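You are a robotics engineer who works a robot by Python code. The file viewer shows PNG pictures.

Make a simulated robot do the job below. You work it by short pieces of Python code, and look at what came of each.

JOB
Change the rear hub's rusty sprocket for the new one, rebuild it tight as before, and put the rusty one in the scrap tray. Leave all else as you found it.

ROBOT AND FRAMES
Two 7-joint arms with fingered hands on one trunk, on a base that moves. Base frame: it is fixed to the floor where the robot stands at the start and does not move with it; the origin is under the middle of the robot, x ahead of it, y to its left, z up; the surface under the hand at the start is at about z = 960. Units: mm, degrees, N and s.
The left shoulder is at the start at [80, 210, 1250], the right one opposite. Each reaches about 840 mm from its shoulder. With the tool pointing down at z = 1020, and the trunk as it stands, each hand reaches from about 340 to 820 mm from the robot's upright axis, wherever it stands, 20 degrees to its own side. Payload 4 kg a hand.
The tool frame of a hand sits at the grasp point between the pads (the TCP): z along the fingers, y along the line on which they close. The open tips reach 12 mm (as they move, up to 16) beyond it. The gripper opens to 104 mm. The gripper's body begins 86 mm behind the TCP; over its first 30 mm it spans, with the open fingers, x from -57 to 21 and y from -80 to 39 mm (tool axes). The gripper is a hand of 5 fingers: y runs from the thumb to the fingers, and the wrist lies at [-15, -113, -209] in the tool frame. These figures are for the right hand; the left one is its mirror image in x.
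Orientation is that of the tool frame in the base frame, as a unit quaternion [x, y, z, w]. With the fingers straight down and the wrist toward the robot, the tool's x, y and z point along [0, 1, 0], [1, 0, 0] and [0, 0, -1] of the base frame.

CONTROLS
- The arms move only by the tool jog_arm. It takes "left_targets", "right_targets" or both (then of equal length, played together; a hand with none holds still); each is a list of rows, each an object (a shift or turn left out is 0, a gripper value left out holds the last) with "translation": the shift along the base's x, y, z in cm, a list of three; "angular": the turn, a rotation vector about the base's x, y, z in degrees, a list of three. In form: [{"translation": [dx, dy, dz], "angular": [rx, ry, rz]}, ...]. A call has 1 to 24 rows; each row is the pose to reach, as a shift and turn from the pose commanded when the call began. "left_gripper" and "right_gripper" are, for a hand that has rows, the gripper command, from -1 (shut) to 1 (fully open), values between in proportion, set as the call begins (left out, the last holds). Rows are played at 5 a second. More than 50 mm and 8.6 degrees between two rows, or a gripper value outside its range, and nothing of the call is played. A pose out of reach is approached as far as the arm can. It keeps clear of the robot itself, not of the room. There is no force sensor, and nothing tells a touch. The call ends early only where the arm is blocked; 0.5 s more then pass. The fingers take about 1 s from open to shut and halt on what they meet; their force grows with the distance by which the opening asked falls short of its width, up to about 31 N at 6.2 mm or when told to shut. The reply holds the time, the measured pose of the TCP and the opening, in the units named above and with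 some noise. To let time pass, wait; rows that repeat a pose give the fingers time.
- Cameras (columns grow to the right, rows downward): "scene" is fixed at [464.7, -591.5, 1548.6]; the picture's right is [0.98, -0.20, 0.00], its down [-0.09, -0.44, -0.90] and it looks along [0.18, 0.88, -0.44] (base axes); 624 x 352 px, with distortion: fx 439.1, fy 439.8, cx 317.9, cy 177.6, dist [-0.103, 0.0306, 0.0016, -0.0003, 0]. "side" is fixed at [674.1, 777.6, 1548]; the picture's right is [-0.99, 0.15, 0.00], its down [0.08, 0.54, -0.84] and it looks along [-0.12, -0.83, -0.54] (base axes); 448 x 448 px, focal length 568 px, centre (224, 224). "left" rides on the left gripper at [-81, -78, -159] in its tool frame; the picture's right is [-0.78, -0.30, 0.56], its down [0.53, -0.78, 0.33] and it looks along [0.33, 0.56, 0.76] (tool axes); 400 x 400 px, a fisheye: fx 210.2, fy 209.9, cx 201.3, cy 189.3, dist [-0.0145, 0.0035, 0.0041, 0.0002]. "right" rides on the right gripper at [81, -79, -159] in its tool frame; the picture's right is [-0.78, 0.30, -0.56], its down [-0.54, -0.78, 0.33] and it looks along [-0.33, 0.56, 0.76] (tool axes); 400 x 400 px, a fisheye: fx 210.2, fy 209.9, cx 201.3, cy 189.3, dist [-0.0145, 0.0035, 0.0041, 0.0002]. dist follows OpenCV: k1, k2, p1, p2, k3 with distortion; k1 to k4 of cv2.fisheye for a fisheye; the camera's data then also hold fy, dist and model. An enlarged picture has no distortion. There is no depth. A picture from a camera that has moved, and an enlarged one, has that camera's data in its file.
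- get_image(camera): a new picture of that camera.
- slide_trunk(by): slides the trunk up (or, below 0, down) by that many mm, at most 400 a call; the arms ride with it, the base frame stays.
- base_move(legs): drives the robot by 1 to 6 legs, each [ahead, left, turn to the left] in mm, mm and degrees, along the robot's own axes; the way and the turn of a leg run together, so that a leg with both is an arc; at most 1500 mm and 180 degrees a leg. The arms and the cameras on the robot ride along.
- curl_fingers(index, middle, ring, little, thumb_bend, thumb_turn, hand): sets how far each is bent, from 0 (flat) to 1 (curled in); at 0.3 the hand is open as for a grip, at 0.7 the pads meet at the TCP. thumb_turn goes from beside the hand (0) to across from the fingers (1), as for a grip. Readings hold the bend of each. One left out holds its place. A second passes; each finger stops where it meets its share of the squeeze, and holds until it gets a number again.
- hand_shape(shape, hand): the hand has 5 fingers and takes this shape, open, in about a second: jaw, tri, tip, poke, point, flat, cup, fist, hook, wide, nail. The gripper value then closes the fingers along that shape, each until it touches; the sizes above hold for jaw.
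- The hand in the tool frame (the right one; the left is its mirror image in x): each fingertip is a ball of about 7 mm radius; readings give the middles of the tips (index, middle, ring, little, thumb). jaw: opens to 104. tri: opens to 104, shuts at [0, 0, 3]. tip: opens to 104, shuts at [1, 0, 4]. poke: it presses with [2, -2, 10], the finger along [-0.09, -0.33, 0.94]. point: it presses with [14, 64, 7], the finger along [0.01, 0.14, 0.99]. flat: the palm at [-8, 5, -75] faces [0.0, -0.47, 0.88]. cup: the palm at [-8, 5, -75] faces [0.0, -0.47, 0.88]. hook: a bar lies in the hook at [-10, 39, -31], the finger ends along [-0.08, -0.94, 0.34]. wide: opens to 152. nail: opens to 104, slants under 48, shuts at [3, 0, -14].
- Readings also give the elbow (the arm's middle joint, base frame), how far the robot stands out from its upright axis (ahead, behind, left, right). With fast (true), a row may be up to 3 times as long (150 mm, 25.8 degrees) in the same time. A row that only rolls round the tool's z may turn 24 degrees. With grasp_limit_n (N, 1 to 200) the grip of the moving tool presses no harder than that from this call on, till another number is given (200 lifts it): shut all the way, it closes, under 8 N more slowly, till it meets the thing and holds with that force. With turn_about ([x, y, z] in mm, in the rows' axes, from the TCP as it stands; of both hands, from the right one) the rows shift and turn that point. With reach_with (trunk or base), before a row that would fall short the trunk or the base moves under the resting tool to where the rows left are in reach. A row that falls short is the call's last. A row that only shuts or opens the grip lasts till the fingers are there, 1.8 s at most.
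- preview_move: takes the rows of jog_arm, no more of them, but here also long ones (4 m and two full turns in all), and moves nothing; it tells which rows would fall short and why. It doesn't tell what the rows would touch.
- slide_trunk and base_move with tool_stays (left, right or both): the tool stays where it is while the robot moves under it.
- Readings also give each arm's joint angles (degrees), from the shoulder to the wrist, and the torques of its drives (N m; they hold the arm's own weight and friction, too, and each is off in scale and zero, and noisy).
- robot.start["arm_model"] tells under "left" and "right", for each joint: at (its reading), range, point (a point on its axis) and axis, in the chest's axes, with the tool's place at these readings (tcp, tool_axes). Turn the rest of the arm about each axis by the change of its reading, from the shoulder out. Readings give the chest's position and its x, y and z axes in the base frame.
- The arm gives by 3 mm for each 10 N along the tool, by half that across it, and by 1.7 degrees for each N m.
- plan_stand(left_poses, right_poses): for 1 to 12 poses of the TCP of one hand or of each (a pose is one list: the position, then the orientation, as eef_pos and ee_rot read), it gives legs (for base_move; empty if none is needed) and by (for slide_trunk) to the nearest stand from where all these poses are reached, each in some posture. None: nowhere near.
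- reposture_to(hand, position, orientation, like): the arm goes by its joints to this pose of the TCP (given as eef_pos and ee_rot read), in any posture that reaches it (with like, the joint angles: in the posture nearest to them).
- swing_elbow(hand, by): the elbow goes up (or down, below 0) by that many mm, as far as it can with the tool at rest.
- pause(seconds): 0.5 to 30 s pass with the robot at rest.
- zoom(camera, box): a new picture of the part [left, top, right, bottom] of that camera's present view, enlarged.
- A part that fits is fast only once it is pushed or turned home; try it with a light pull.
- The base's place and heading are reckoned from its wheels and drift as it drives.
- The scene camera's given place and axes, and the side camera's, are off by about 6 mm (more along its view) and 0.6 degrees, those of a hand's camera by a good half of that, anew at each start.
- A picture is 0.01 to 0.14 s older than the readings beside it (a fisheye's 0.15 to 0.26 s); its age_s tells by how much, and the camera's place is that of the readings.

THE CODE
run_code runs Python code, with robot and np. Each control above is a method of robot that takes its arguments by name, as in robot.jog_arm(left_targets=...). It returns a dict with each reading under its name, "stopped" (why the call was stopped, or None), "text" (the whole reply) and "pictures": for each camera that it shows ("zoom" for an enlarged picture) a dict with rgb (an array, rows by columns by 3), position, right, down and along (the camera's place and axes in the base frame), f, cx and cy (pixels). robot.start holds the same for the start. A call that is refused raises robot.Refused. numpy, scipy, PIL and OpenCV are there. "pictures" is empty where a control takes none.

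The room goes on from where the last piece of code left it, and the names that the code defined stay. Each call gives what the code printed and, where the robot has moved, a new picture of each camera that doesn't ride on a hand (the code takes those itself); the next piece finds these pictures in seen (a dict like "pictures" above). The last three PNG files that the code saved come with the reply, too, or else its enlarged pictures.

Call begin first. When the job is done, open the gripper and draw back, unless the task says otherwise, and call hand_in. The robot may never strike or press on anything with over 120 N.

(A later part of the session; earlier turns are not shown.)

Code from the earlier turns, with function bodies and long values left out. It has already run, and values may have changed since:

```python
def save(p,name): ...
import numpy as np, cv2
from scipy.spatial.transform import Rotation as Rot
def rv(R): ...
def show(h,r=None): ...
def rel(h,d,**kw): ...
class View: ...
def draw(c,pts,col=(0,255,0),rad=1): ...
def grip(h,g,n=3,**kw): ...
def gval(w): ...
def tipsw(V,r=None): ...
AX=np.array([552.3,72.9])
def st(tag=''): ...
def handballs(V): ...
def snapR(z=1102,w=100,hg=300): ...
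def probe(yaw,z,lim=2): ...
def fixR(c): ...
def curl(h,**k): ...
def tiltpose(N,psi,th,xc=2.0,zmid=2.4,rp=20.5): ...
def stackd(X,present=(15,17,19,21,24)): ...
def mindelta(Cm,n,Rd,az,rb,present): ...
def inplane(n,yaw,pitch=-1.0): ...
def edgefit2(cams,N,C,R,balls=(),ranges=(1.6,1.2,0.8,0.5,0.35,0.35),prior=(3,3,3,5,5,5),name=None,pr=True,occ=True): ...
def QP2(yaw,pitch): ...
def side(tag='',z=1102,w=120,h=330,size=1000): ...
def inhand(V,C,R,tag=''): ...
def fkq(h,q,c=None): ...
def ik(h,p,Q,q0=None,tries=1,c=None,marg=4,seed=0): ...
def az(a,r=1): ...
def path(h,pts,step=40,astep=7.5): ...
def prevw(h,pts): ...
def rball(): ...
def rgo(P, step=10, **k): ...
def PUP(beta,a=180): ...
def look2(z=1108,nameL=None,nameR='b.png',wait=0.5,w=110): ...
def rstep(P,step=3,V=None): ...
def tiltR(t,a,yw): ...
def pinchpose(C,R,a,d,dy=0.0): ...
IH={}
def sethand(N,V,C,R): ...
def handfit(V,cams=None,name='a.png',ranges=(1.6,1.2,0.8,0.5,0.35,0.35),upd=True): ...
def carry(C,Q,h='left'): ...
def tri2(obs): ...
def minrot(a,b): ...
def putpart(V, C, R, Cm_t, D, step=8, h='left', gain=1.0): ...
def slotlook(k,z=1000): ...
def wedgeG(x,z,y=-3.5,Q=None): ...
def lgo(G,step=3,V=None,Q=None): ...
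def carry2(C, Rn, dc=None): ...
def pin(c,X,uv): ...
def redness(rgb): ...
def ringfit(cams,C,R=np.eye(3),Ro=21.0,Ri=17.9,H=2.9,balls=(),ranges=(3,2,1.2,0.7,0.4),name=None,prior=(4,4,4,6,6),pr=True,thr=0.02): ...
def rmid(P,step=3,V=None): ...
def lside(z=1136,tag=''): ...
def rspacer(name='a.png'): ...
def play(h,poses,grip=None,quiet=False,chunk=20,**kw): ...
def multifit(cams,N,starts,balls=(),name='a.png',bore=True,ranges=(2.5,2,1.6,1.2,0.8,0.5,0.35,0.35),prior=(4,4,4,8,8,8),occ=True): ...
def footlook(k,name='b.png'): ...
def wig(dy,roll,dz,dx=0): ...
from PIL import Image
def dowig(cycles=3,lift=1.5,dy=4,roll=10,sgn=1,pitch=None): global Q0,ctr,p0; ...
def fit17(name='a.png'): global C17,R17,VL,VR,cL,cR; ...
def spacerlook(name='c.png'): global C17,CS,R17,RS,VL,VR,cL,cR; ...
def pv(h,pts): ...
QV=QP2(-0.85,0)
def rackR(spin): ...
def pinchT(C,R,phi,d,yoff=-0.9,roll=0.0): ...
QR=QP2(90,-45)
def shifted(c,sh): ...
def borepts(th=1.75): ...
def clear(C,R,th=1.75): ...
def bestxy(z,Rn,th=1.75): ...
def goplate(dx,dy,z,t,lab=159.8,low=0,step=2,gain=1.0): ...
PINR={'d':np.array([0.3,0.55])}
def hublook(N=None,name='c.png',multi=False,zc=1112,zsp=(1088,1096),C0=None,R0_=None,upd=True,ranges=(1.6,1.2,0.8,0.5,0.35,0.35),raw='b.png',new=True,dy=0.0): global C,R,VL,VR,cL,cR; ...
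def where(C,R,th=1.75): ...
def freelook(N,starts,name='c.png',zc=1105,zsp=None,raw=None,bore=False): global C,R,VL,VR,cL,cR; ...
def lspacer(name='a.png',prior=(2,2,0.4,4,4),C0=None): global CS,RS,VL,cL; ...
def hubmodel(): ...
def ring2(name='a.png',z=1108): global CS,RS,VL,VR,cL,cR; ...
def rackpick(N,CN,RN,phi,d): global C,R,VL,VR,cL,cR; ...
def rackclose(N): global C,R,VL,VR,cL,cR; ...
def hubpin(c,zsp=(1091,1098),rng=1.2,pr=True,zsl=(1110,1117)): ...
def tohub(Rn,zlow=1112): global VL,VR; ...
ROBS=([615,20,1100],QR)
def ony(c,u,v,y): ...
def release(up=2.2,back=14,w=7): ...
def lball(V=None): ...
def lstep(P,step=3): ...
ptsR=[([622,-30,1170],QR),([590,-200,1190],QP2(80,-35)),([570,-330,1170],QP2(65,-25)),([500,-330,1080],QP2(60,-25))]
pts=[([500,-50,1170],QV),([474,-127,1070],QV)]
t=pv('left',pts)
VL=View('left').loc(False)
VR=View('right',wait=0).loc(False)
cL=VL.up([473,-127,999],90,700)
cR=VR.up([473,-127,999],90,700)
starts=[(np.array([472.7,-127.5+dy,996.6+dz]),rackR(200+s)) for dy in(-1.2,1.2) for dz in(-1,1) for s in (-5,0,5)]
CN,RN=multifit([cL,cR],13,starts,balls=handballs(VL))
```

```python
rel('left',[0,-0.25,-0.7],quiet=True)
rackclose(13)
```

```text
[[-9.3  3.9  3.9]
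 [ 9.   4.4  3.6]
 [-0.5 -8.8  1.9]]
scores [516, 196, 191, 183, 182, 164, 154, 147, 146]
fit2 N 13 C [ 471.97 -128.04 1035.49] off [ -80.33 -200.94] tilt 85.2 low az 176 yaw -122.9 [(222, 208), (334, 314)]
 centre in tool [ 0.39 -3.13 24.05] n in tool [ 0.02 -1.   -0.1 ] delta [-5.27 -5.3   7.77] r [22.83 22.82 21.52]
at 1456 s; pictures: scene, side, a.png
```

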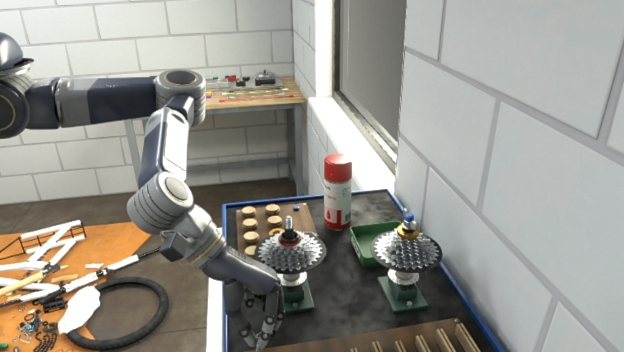

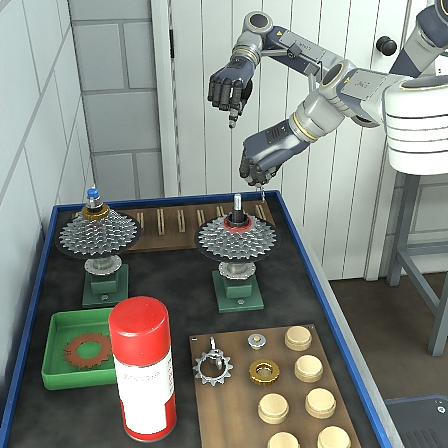

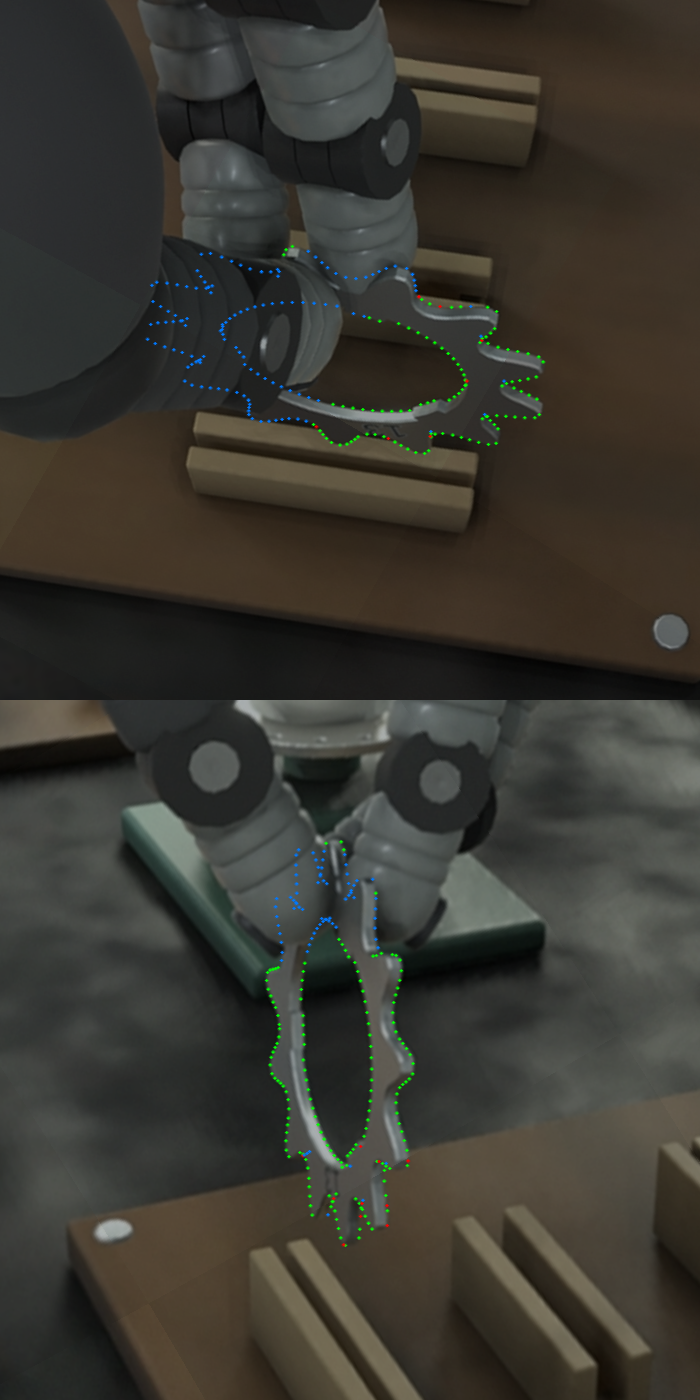

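```python
C=tohub(tiltR(19,0,-0.2))
ptsR=[([520,-330,1170],QP2(65,-25)),([590,-200,1190],QP2(80,-35)),([620,-30,1160],QR),ROBS]
play('right',path('right',ptsR,step=35),quiet=True)
rel('left',[AX[0]+0.5-C[0],AX[1]-C[1],-25],step=8,quiet=True)
VL=View('left').loc(False); VR=View('right',wait=0).loc(False); C=VL.p+VL.R@IH['C']; R=VL.R@IH['R']
cL=VL.up(C,90,700); cR=VR.up(C,100,900,hgt=660)
ex=VL.R[:,0]; starts=[(C+R@[0,0,dz],Rot.from_rotvec(np.radians(a)*ex).as_matrix()@R) for dz in (-1.5,0,1.5) for a in (-3,0,3)]
C,R=multifit([cL,cR],13,starts,balls=handballs(VL),name='c.png'); inhand(VL,C,R)
```

```text
over axle [ 1.34 -1.13] 1167.5853484910824
scores [502, 502, 501, 501, 501, 501, 501, 501, 501]
fit2 N 13 C [ 554.27   74.03 1142.22] off [1.97 1.13] tilt 19.3 low az 10 yaw -1.1 [(234, 220), (352, 275)]
 centre in tool [ 0.31 -2.94 25.38] n in tool [-0.03 -0.99 -0.1 ] delta [-6.13 -5.21  6.48] r [22.92 23.36 23.06]
at 1473 s; pictures: scene, side, a.png, c.png
```

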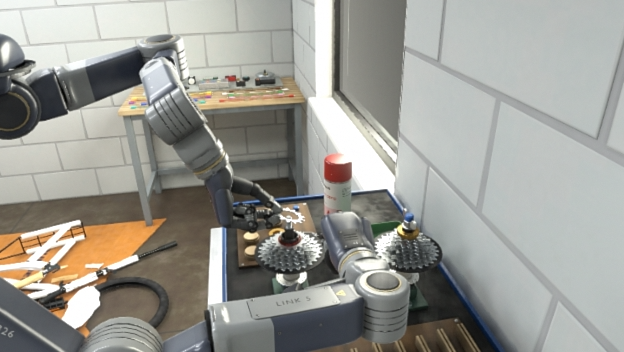

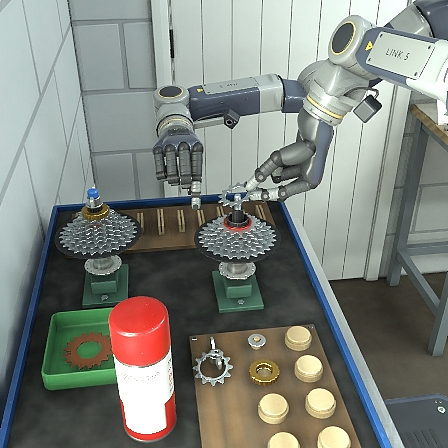

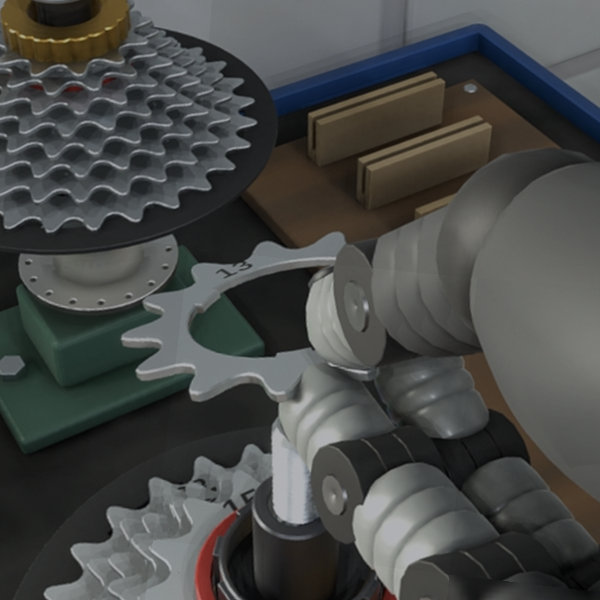

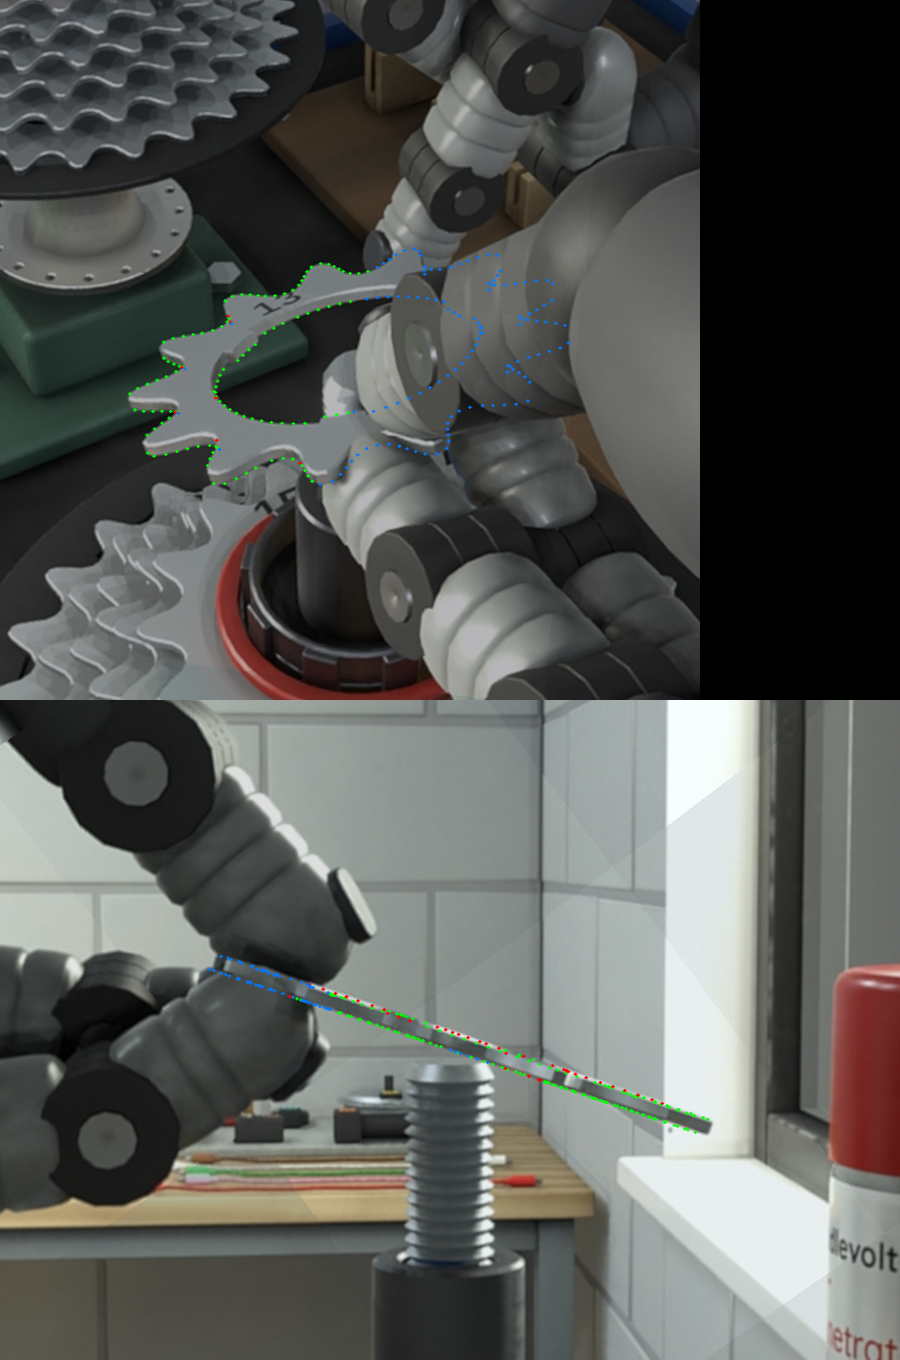

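```python
sethand(13,VL,C,R)
goplate(-0.3,0,1125,19,lab=-0.2,step=5)
VL=View('left').loc(False); C=VL.p+VL.R@IH['C']; R=VL.R@IH['R']; print(C[:2]-AX)
goplate(0.0,0,1112,19,lab=-0.2,step=4,gain=1.0)
VR=View('right').loc(False); cR=VR.up([*AX,1112],100,900,hgt=660); print(len(VR.obs))
hubpin(cR,(1095,1099))
d=dict(cR); d['rgb']=cR['rgb'].copy(); draw(d,hubmodel(),(0,255,0)); save(d,'a.png')
```

```text
[-0.58 -0.55]
0
 pin [0.69 0.36]
at 1476 s; pictures: scene, side, a.png
```

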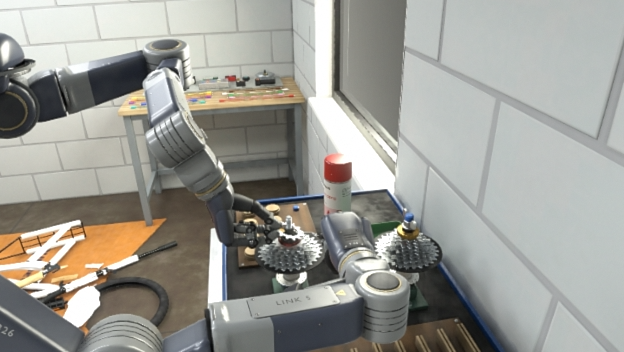

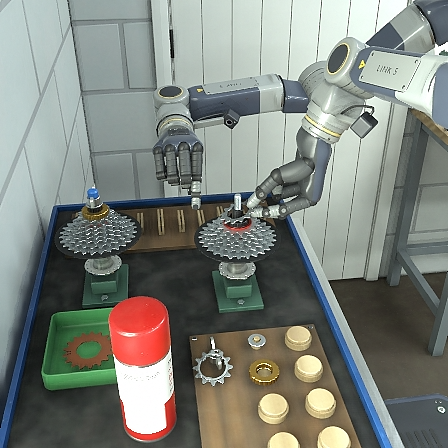

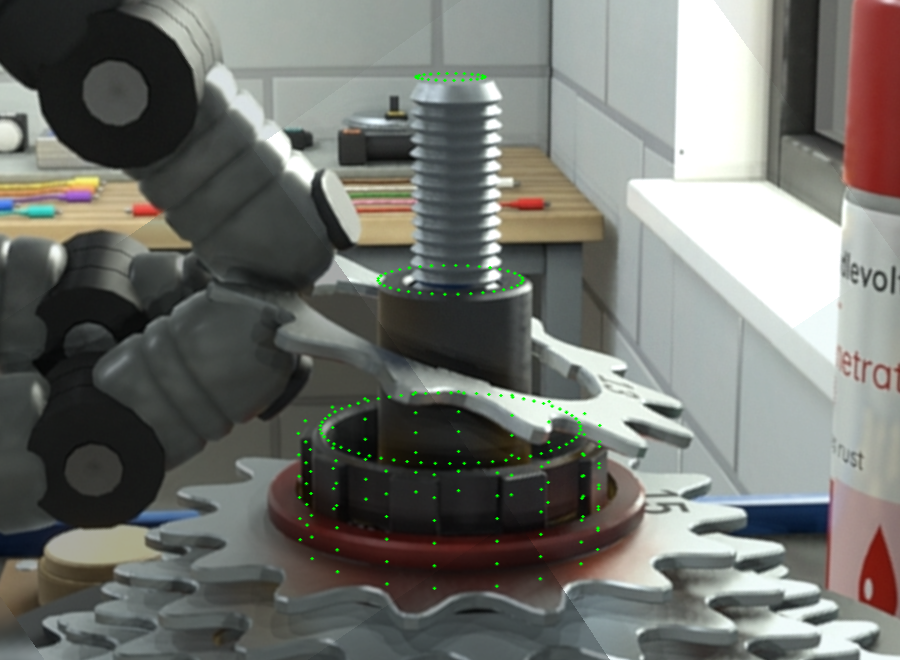

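```python
PINR['d']=np.array([0.52,0.57]); PINR['along']=0.7
ZS=(1095.5,1099.5)
C,R=hublook(multi=True,raw=None,zsp=ZS,name=None); where(C,R)
goplate(1.2,0,1108.5,19,lab=-0.2)
C,R=hublook(multi=True,raw=None,zsp=ZS,name=None); where(C,R)
for k in range(3):
    if abs(C[1]-AX[1])<0.35 and abs(C[0]-AX[0]-1.3)<0.45: break
    goplate(1.3,0,1108.3,19,lab=-0.2,gain=0.55)
    C,R=hublook(multi=True,raw=None,zsp=ZS,name=None); where(C,R)
C,R=hublook(multi=True,raw=None,zsp=ZS,new=False)
print([(z,tuple(map(float,bestxy(z,tiltR(19,0,-0.2))))) for z in (1107,1106,1105,1104,1103)], clear(np.array([AX[0]+1.2,AX[1],1105]),tiltR(19,0,-0.2)))
```

```text
pin [ 0.12 -0.  ]
scores [396, 391, 387, 383, 243, 212, 208, 194]
fit2 N 13 C [ 551.65   73.2  1112.01] off [-0.65  0.3 ] tilt 18.9 low az -4 yaw -0.6 [(180, 150), (265, 239)]
 centre in tool [ 0.5  -3.31 24.6 ] n in tool [-0.01 -0.99 -0.11] delta [-5.57 -5.39  5.79] r [24.27 22.66 22.01]
clear 3.61
[]
 pin [-0.07  0.25]
scores [365, 247, 245, 223, 213, 212, 184, 163]
fit2 N 13 C [ 553.82   72.89 1108.21] off [ 1.52 -0.01] tilt 19.5 low az -12 yaw 1.9 [(176, 131), (260, 233)]
 centre in tool [ 0.13 -3.09 25.14] n in tool [ 0.06 -0.99 -0.11] delta [-5.21 -5.59  6.04] r [23.67 23.66 22.53]
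clear 0.54
[]
scores [364, 364, 364, 227, 217, 206, 202, 183]
fit2 N 13 C [ 553.82   72.89 1108.21] off [ 1.52 -0.01] tilt 19.5 low az -12 yaw 1.9 [(175, 132), (261, 238)]
 centre in tool [ 0.14 -3.1  25.14] n in tool [ 0.06 -0.99 -0.11] delta [-5.21 -5.59  6.04] r [23.67 23.65 22.53]
clear 0.54
[(1107, (1.2, 3.0, 0.6)), (1106, (1.2, 3.0, 0.6)), (1105, (1.1, 3.0, 0.4)), (1104, (0.98, 3.0, 0.0)), (1103, (0.45, 3.0, -0.6))] 0.36333816454583
at 1478 s; pictures: scene, side, c.png
```

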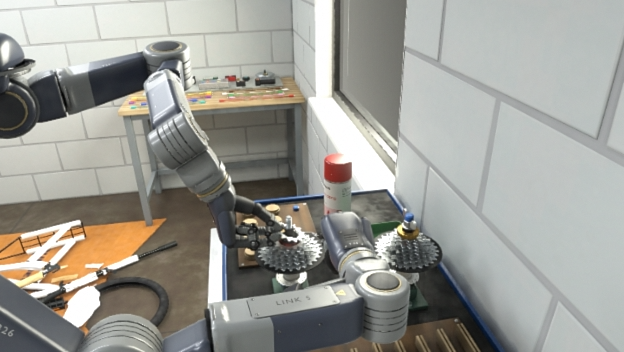

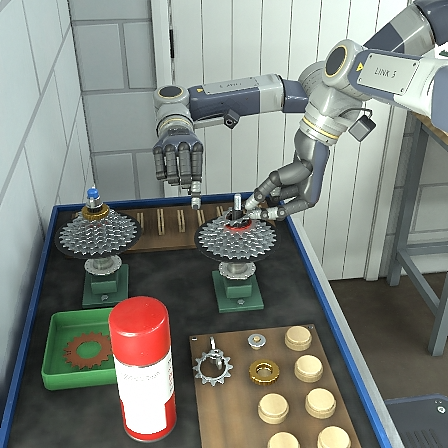

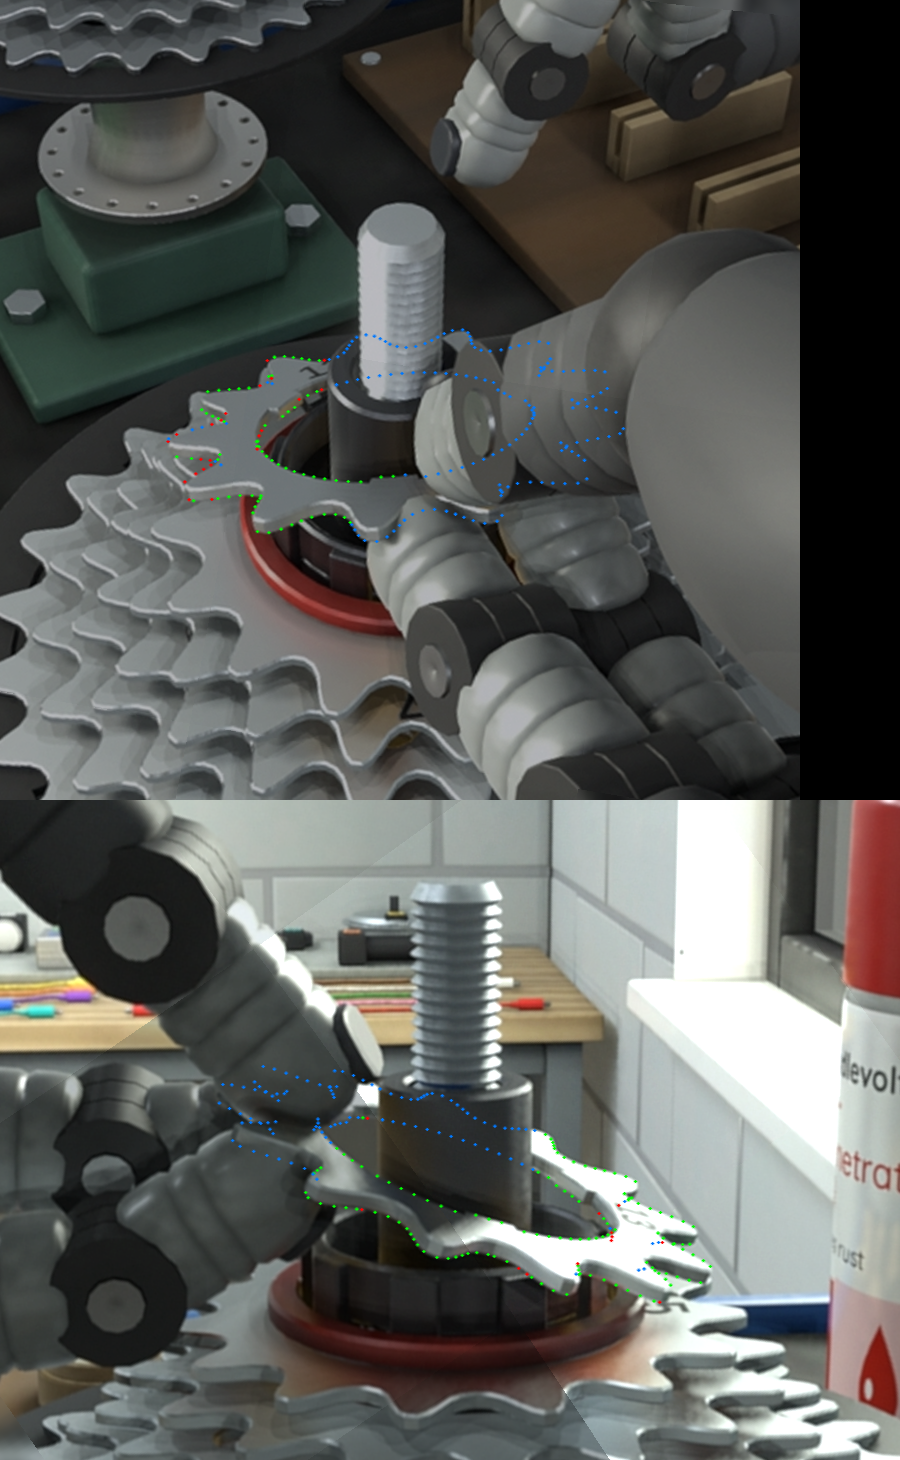

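```python
T=tipsw(VL); print(T[[0,1,4]]-[*AX,0], rv(VL.R@PUP(0,180).T))
Km=ony(cR,115,505,T[1][1]-7.5); print('mid DIP',Km-[*AX,0],VL.R.T@(Km-VL.p))
print('nail',ony(cR,383,272,T[4][1])-[*AX,0],'finger nail',ony(cR,333,412,T[1][1])-[*AX,0],ony(cR,290,455,T[1][1])-[*AX,0])
c=shifted(VR.up([AX[0]-22,AX[1],1104],55,1000,hgt=900),np.zeros(3)); save(c,'a.png')
sd=robot.zoom(camera='side',box=[215,185,285,255]); Image.fromarray(sd['pictures']['zoom']['rgb']).resize((700,700)).save('b.png')
```

```text
[[ -21.11    8.98 1110.27]
 [ -21.34   -8.89 1108.61]
 [ -18.08   -0.57 1120.44]] [ 0.92 25.18  1.14]
mid DIP [ -36.9   -16.39 1098.66] [16.15 20.84 -6.02]
nail [  -7.98   -0.57 1119.44] finger nail [ -14.01   -8.89 1105.93] [ -18.69   -8.89 1101.27]
at 1478 s; pictures: a.png, b.png
```

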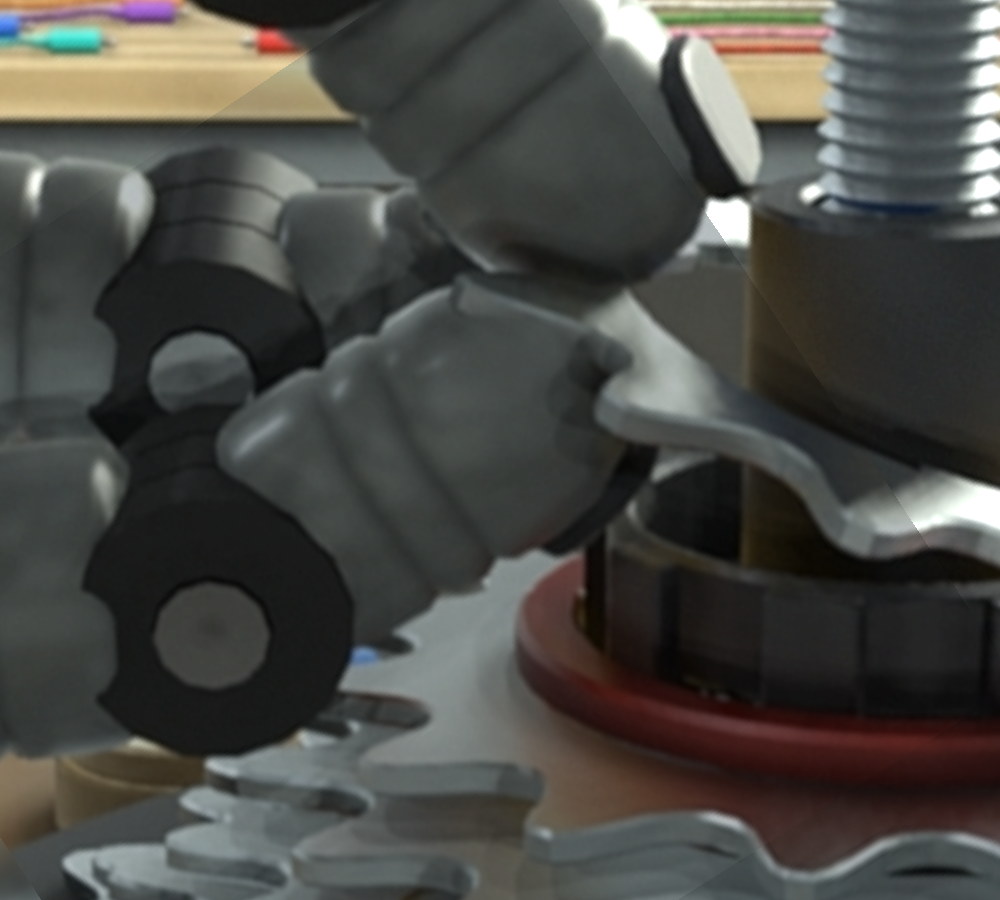

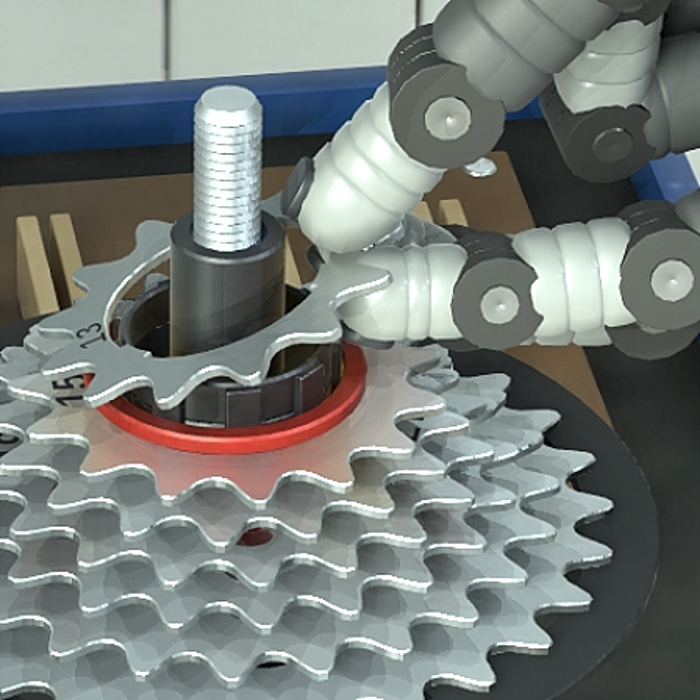

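```python
goplate(0.95,0,1108.0,18.2,lab=0.3,low=-3)
C,R=hublook(multi=True,raw=None,zsp=ZS); where(C,R)
save(VR.up([AX[0]-10,AX[1],1108],60,900,hgt=700),'a.png')
```

```text
pin [0.06 0.18]
scores [335, 334, 326, 325, 249, 247, 198, 167]
fit2 N 13 C [ 552.67   73.26 1108.7 ] off [0.37 0.36] tilt 17.8 low az -2 yaw 0.3 [(180, 120), (265, 207)]
 centre in tool [-0.14 -3.46 24.46] n in tool [ 0.05 -0.99 -0.11] delta [-5.42 -5.94  5.77] r [23.02 23.2  21.85]
clear 0.88
[]
at 1479 s; pictures: scene, side, c.png, a.png
```

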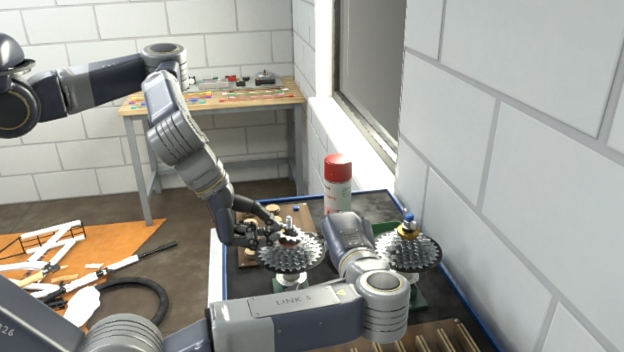

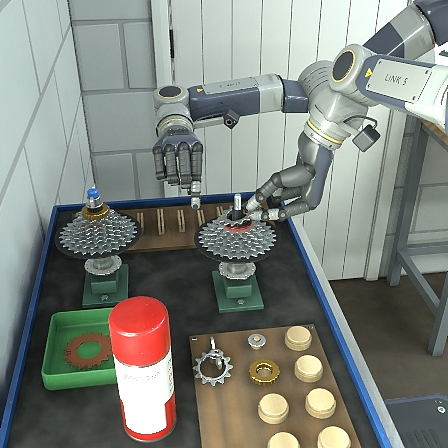

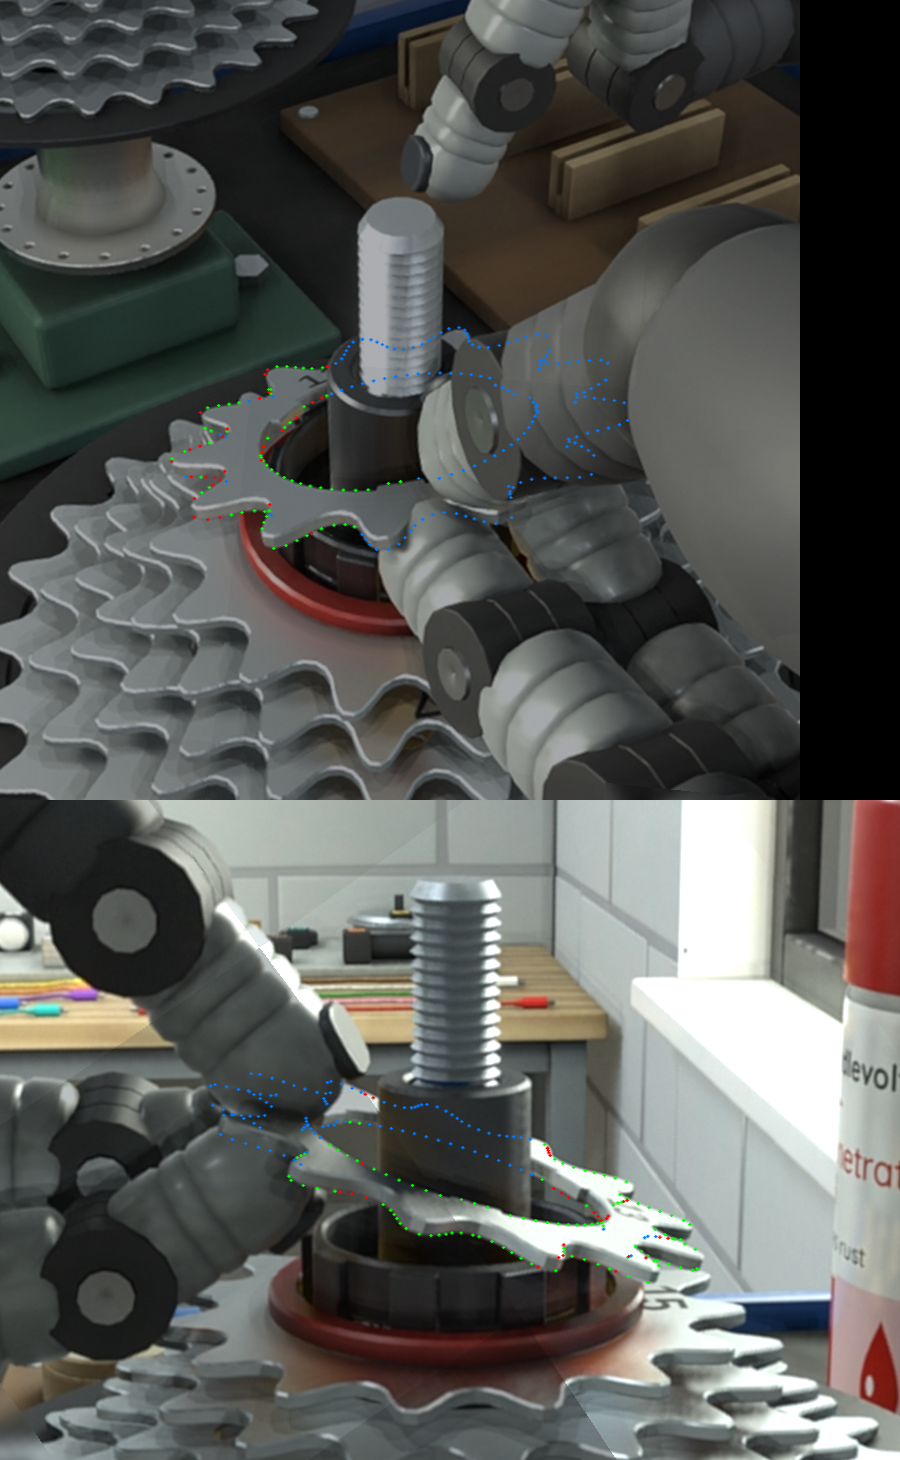

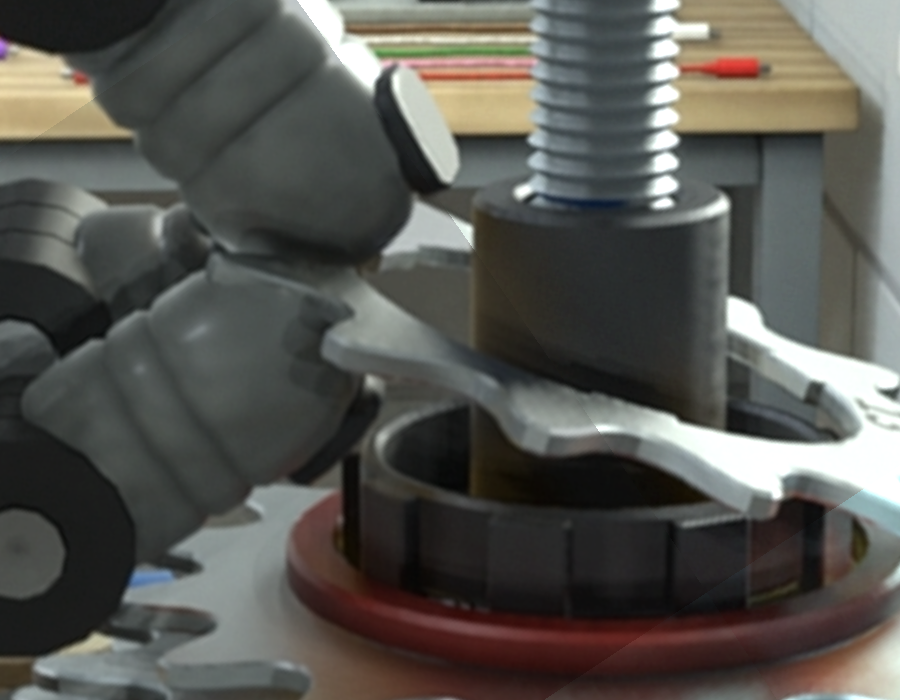

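```python
rel('left',[0.6,-0.2,-0.8],quiet=True); rel('left',[0,0,-2.3],step=1.2,quiet=True)
C,R=hublook(multi=True,raw=None,zsp=ZS); where(C,R)
save(VR.up([AX[0],AX[1],1106],70,900,hgt=700),'a.png')
```

```text
pin [-0.07  0.18]
scores [327, 321, 321, 319, 213, 210, 190, 176]
fit2 N 13 C [ 553.36   73.07 1106.03] off [1.06 0.17] tilt 17.2 low az -1 yaw 0.1 [(174, 121), (259, 214)]
 centre in tool [ 0.04 -3.55 24.85] n in tool [ 0.04 -0.99 -0.12] delta [-5.2  -5.84  5.93] r [23.52 23.54 22.19]
clear 0.38
[(-20.0, 17.49, 1099.41, 0.44), (0.0, 17.49, 1099.09, 0.44), (0.0, 17.49, 1099.09, 0.44), (39.0, 16.64, 1100.58, 0.38)]
at 1481 s; pictures: scene, side, c.png, a.png
```

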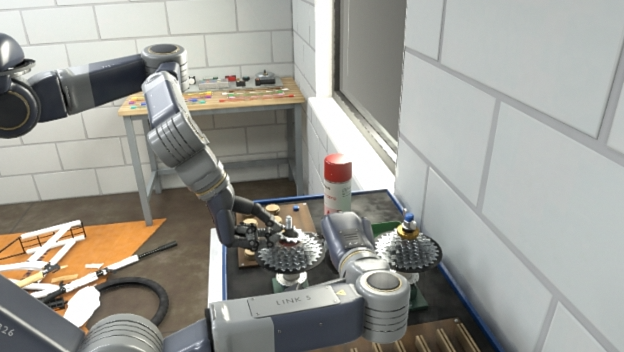

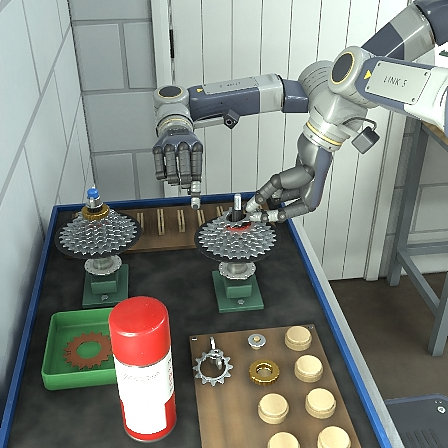

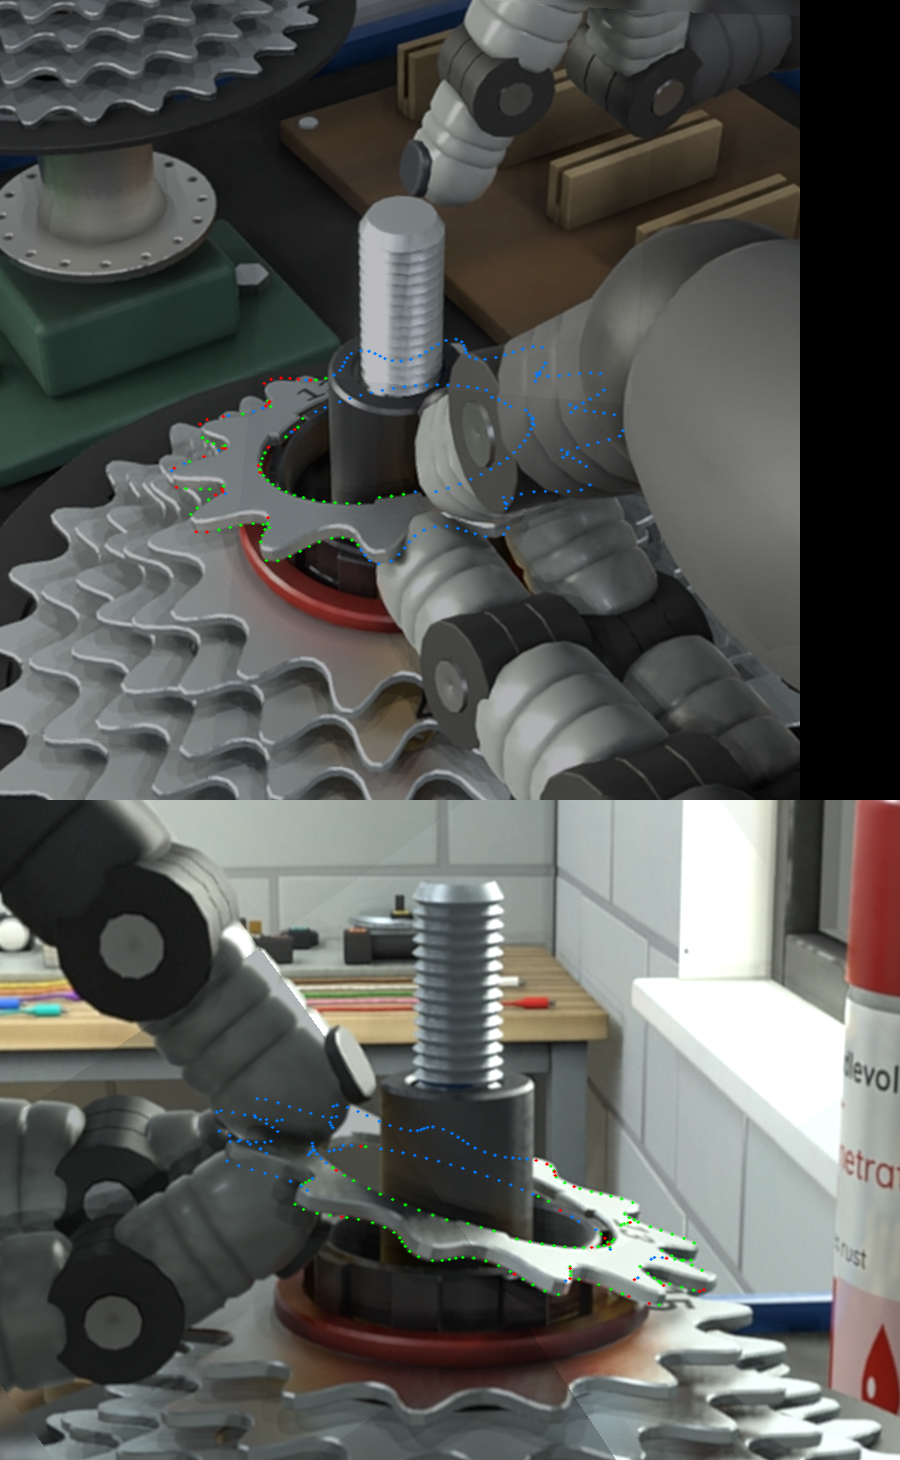

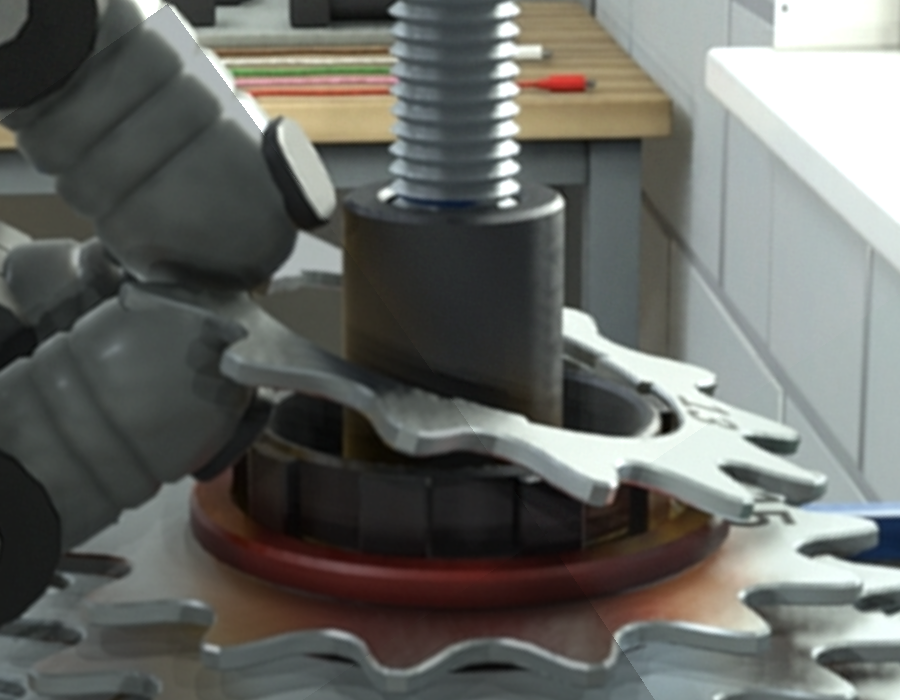

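```python
st('before')
rel('left',[-0.4,0,0],quiet=True)
release(up=2.5,back=16,w=6)
```

```text
before pos [ 527.7   73.3 1112.1] err [ 1.04 -2.45  2.24] rot [ 0.05  0.18 -0.07] w 0.2 [[-9.2, 3.9, 3.9], [8.7, 5.3, 4.0], [0.2, -6.7, 2.1]] F [ 0.39  0.28 -0.84] t7 -0.02
 pos [ 526.2   75.1 1113.1] err [-0.06 -0.65  0.74] rot [ 0.05  0.18 -0.07] w 5.6 [[-8.4, 10.4, 4.3], [9.1, 10.0, 3.9], [-0.2, -8.6, 2.2]] F [ 1.31  0.1  -1.46] t7 0.01
at 1486 s; pictures: scene, side, b.png
```

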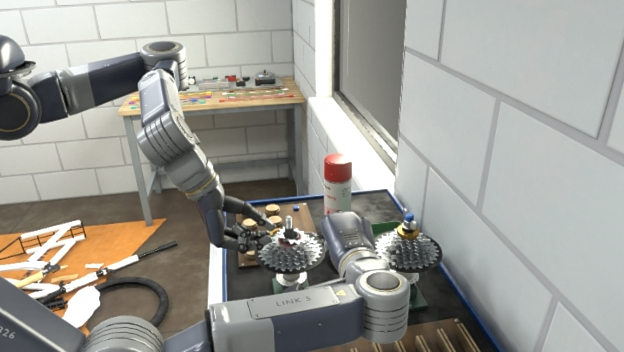

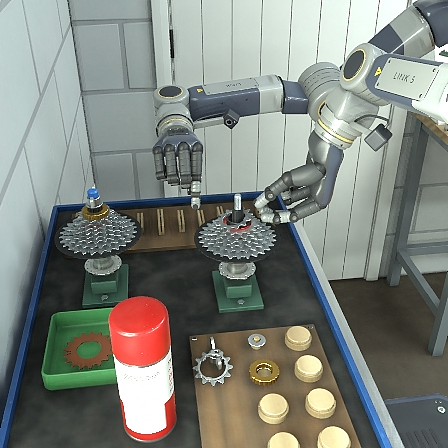

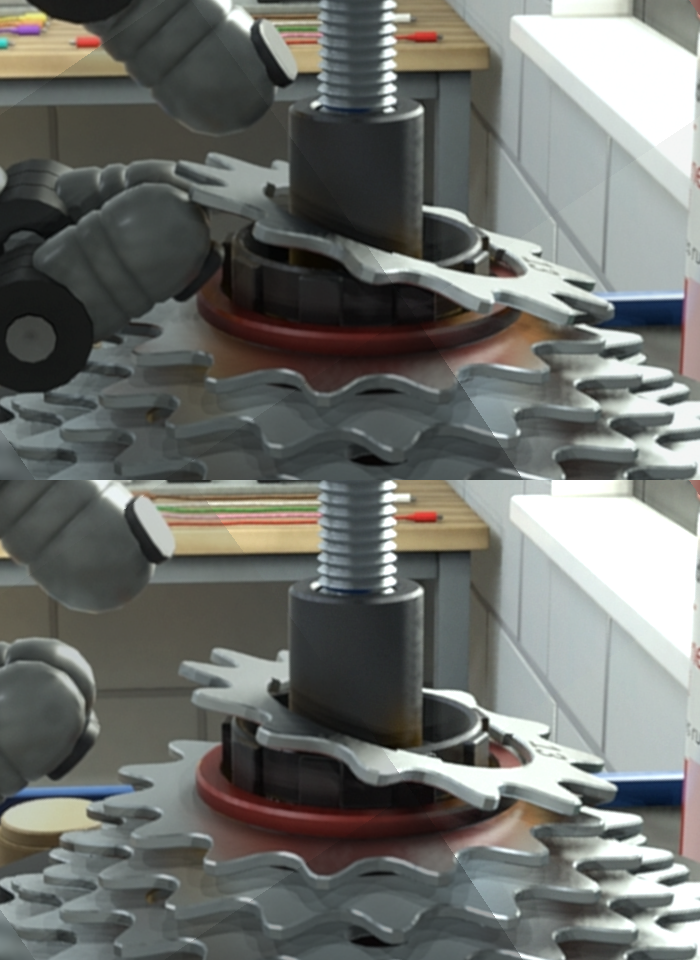

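```python
C,R=freelook(13,[(np.array([AX[0]+dx,AX[1]+dy,1103.]),tiltR(t,0,yw)) for dx in (5,) for dy in (-1.5,1.5) for t in (11,14) for yw in (-8,0,8)],zsp=ZS,raw='a.png',bore=True)
```

```text
pin [-0.21  0.03]
scores [449, 443, 436, 402, 362, 316, 312, 300, 293, 278, 262, 236]
fit2 N 13 C [ 557.92   72.88 1100.88] off [ 5.62 -0.02] tilt 14.9 low az 4 yaw 0.9 [(242, 160), (369, 285)]
label az 0.8 clear -0.20
[(-97.0, 16.24, 1101.39, 0.44), (-78.0, 16.87, 1099.91, -0.18), (90.0, 16.85, 1100.3, -0.2), (100.0, 15.92, 1101.06, 0.12)]
at 1486 s; pictures: scene, side, a.png, c.png
```

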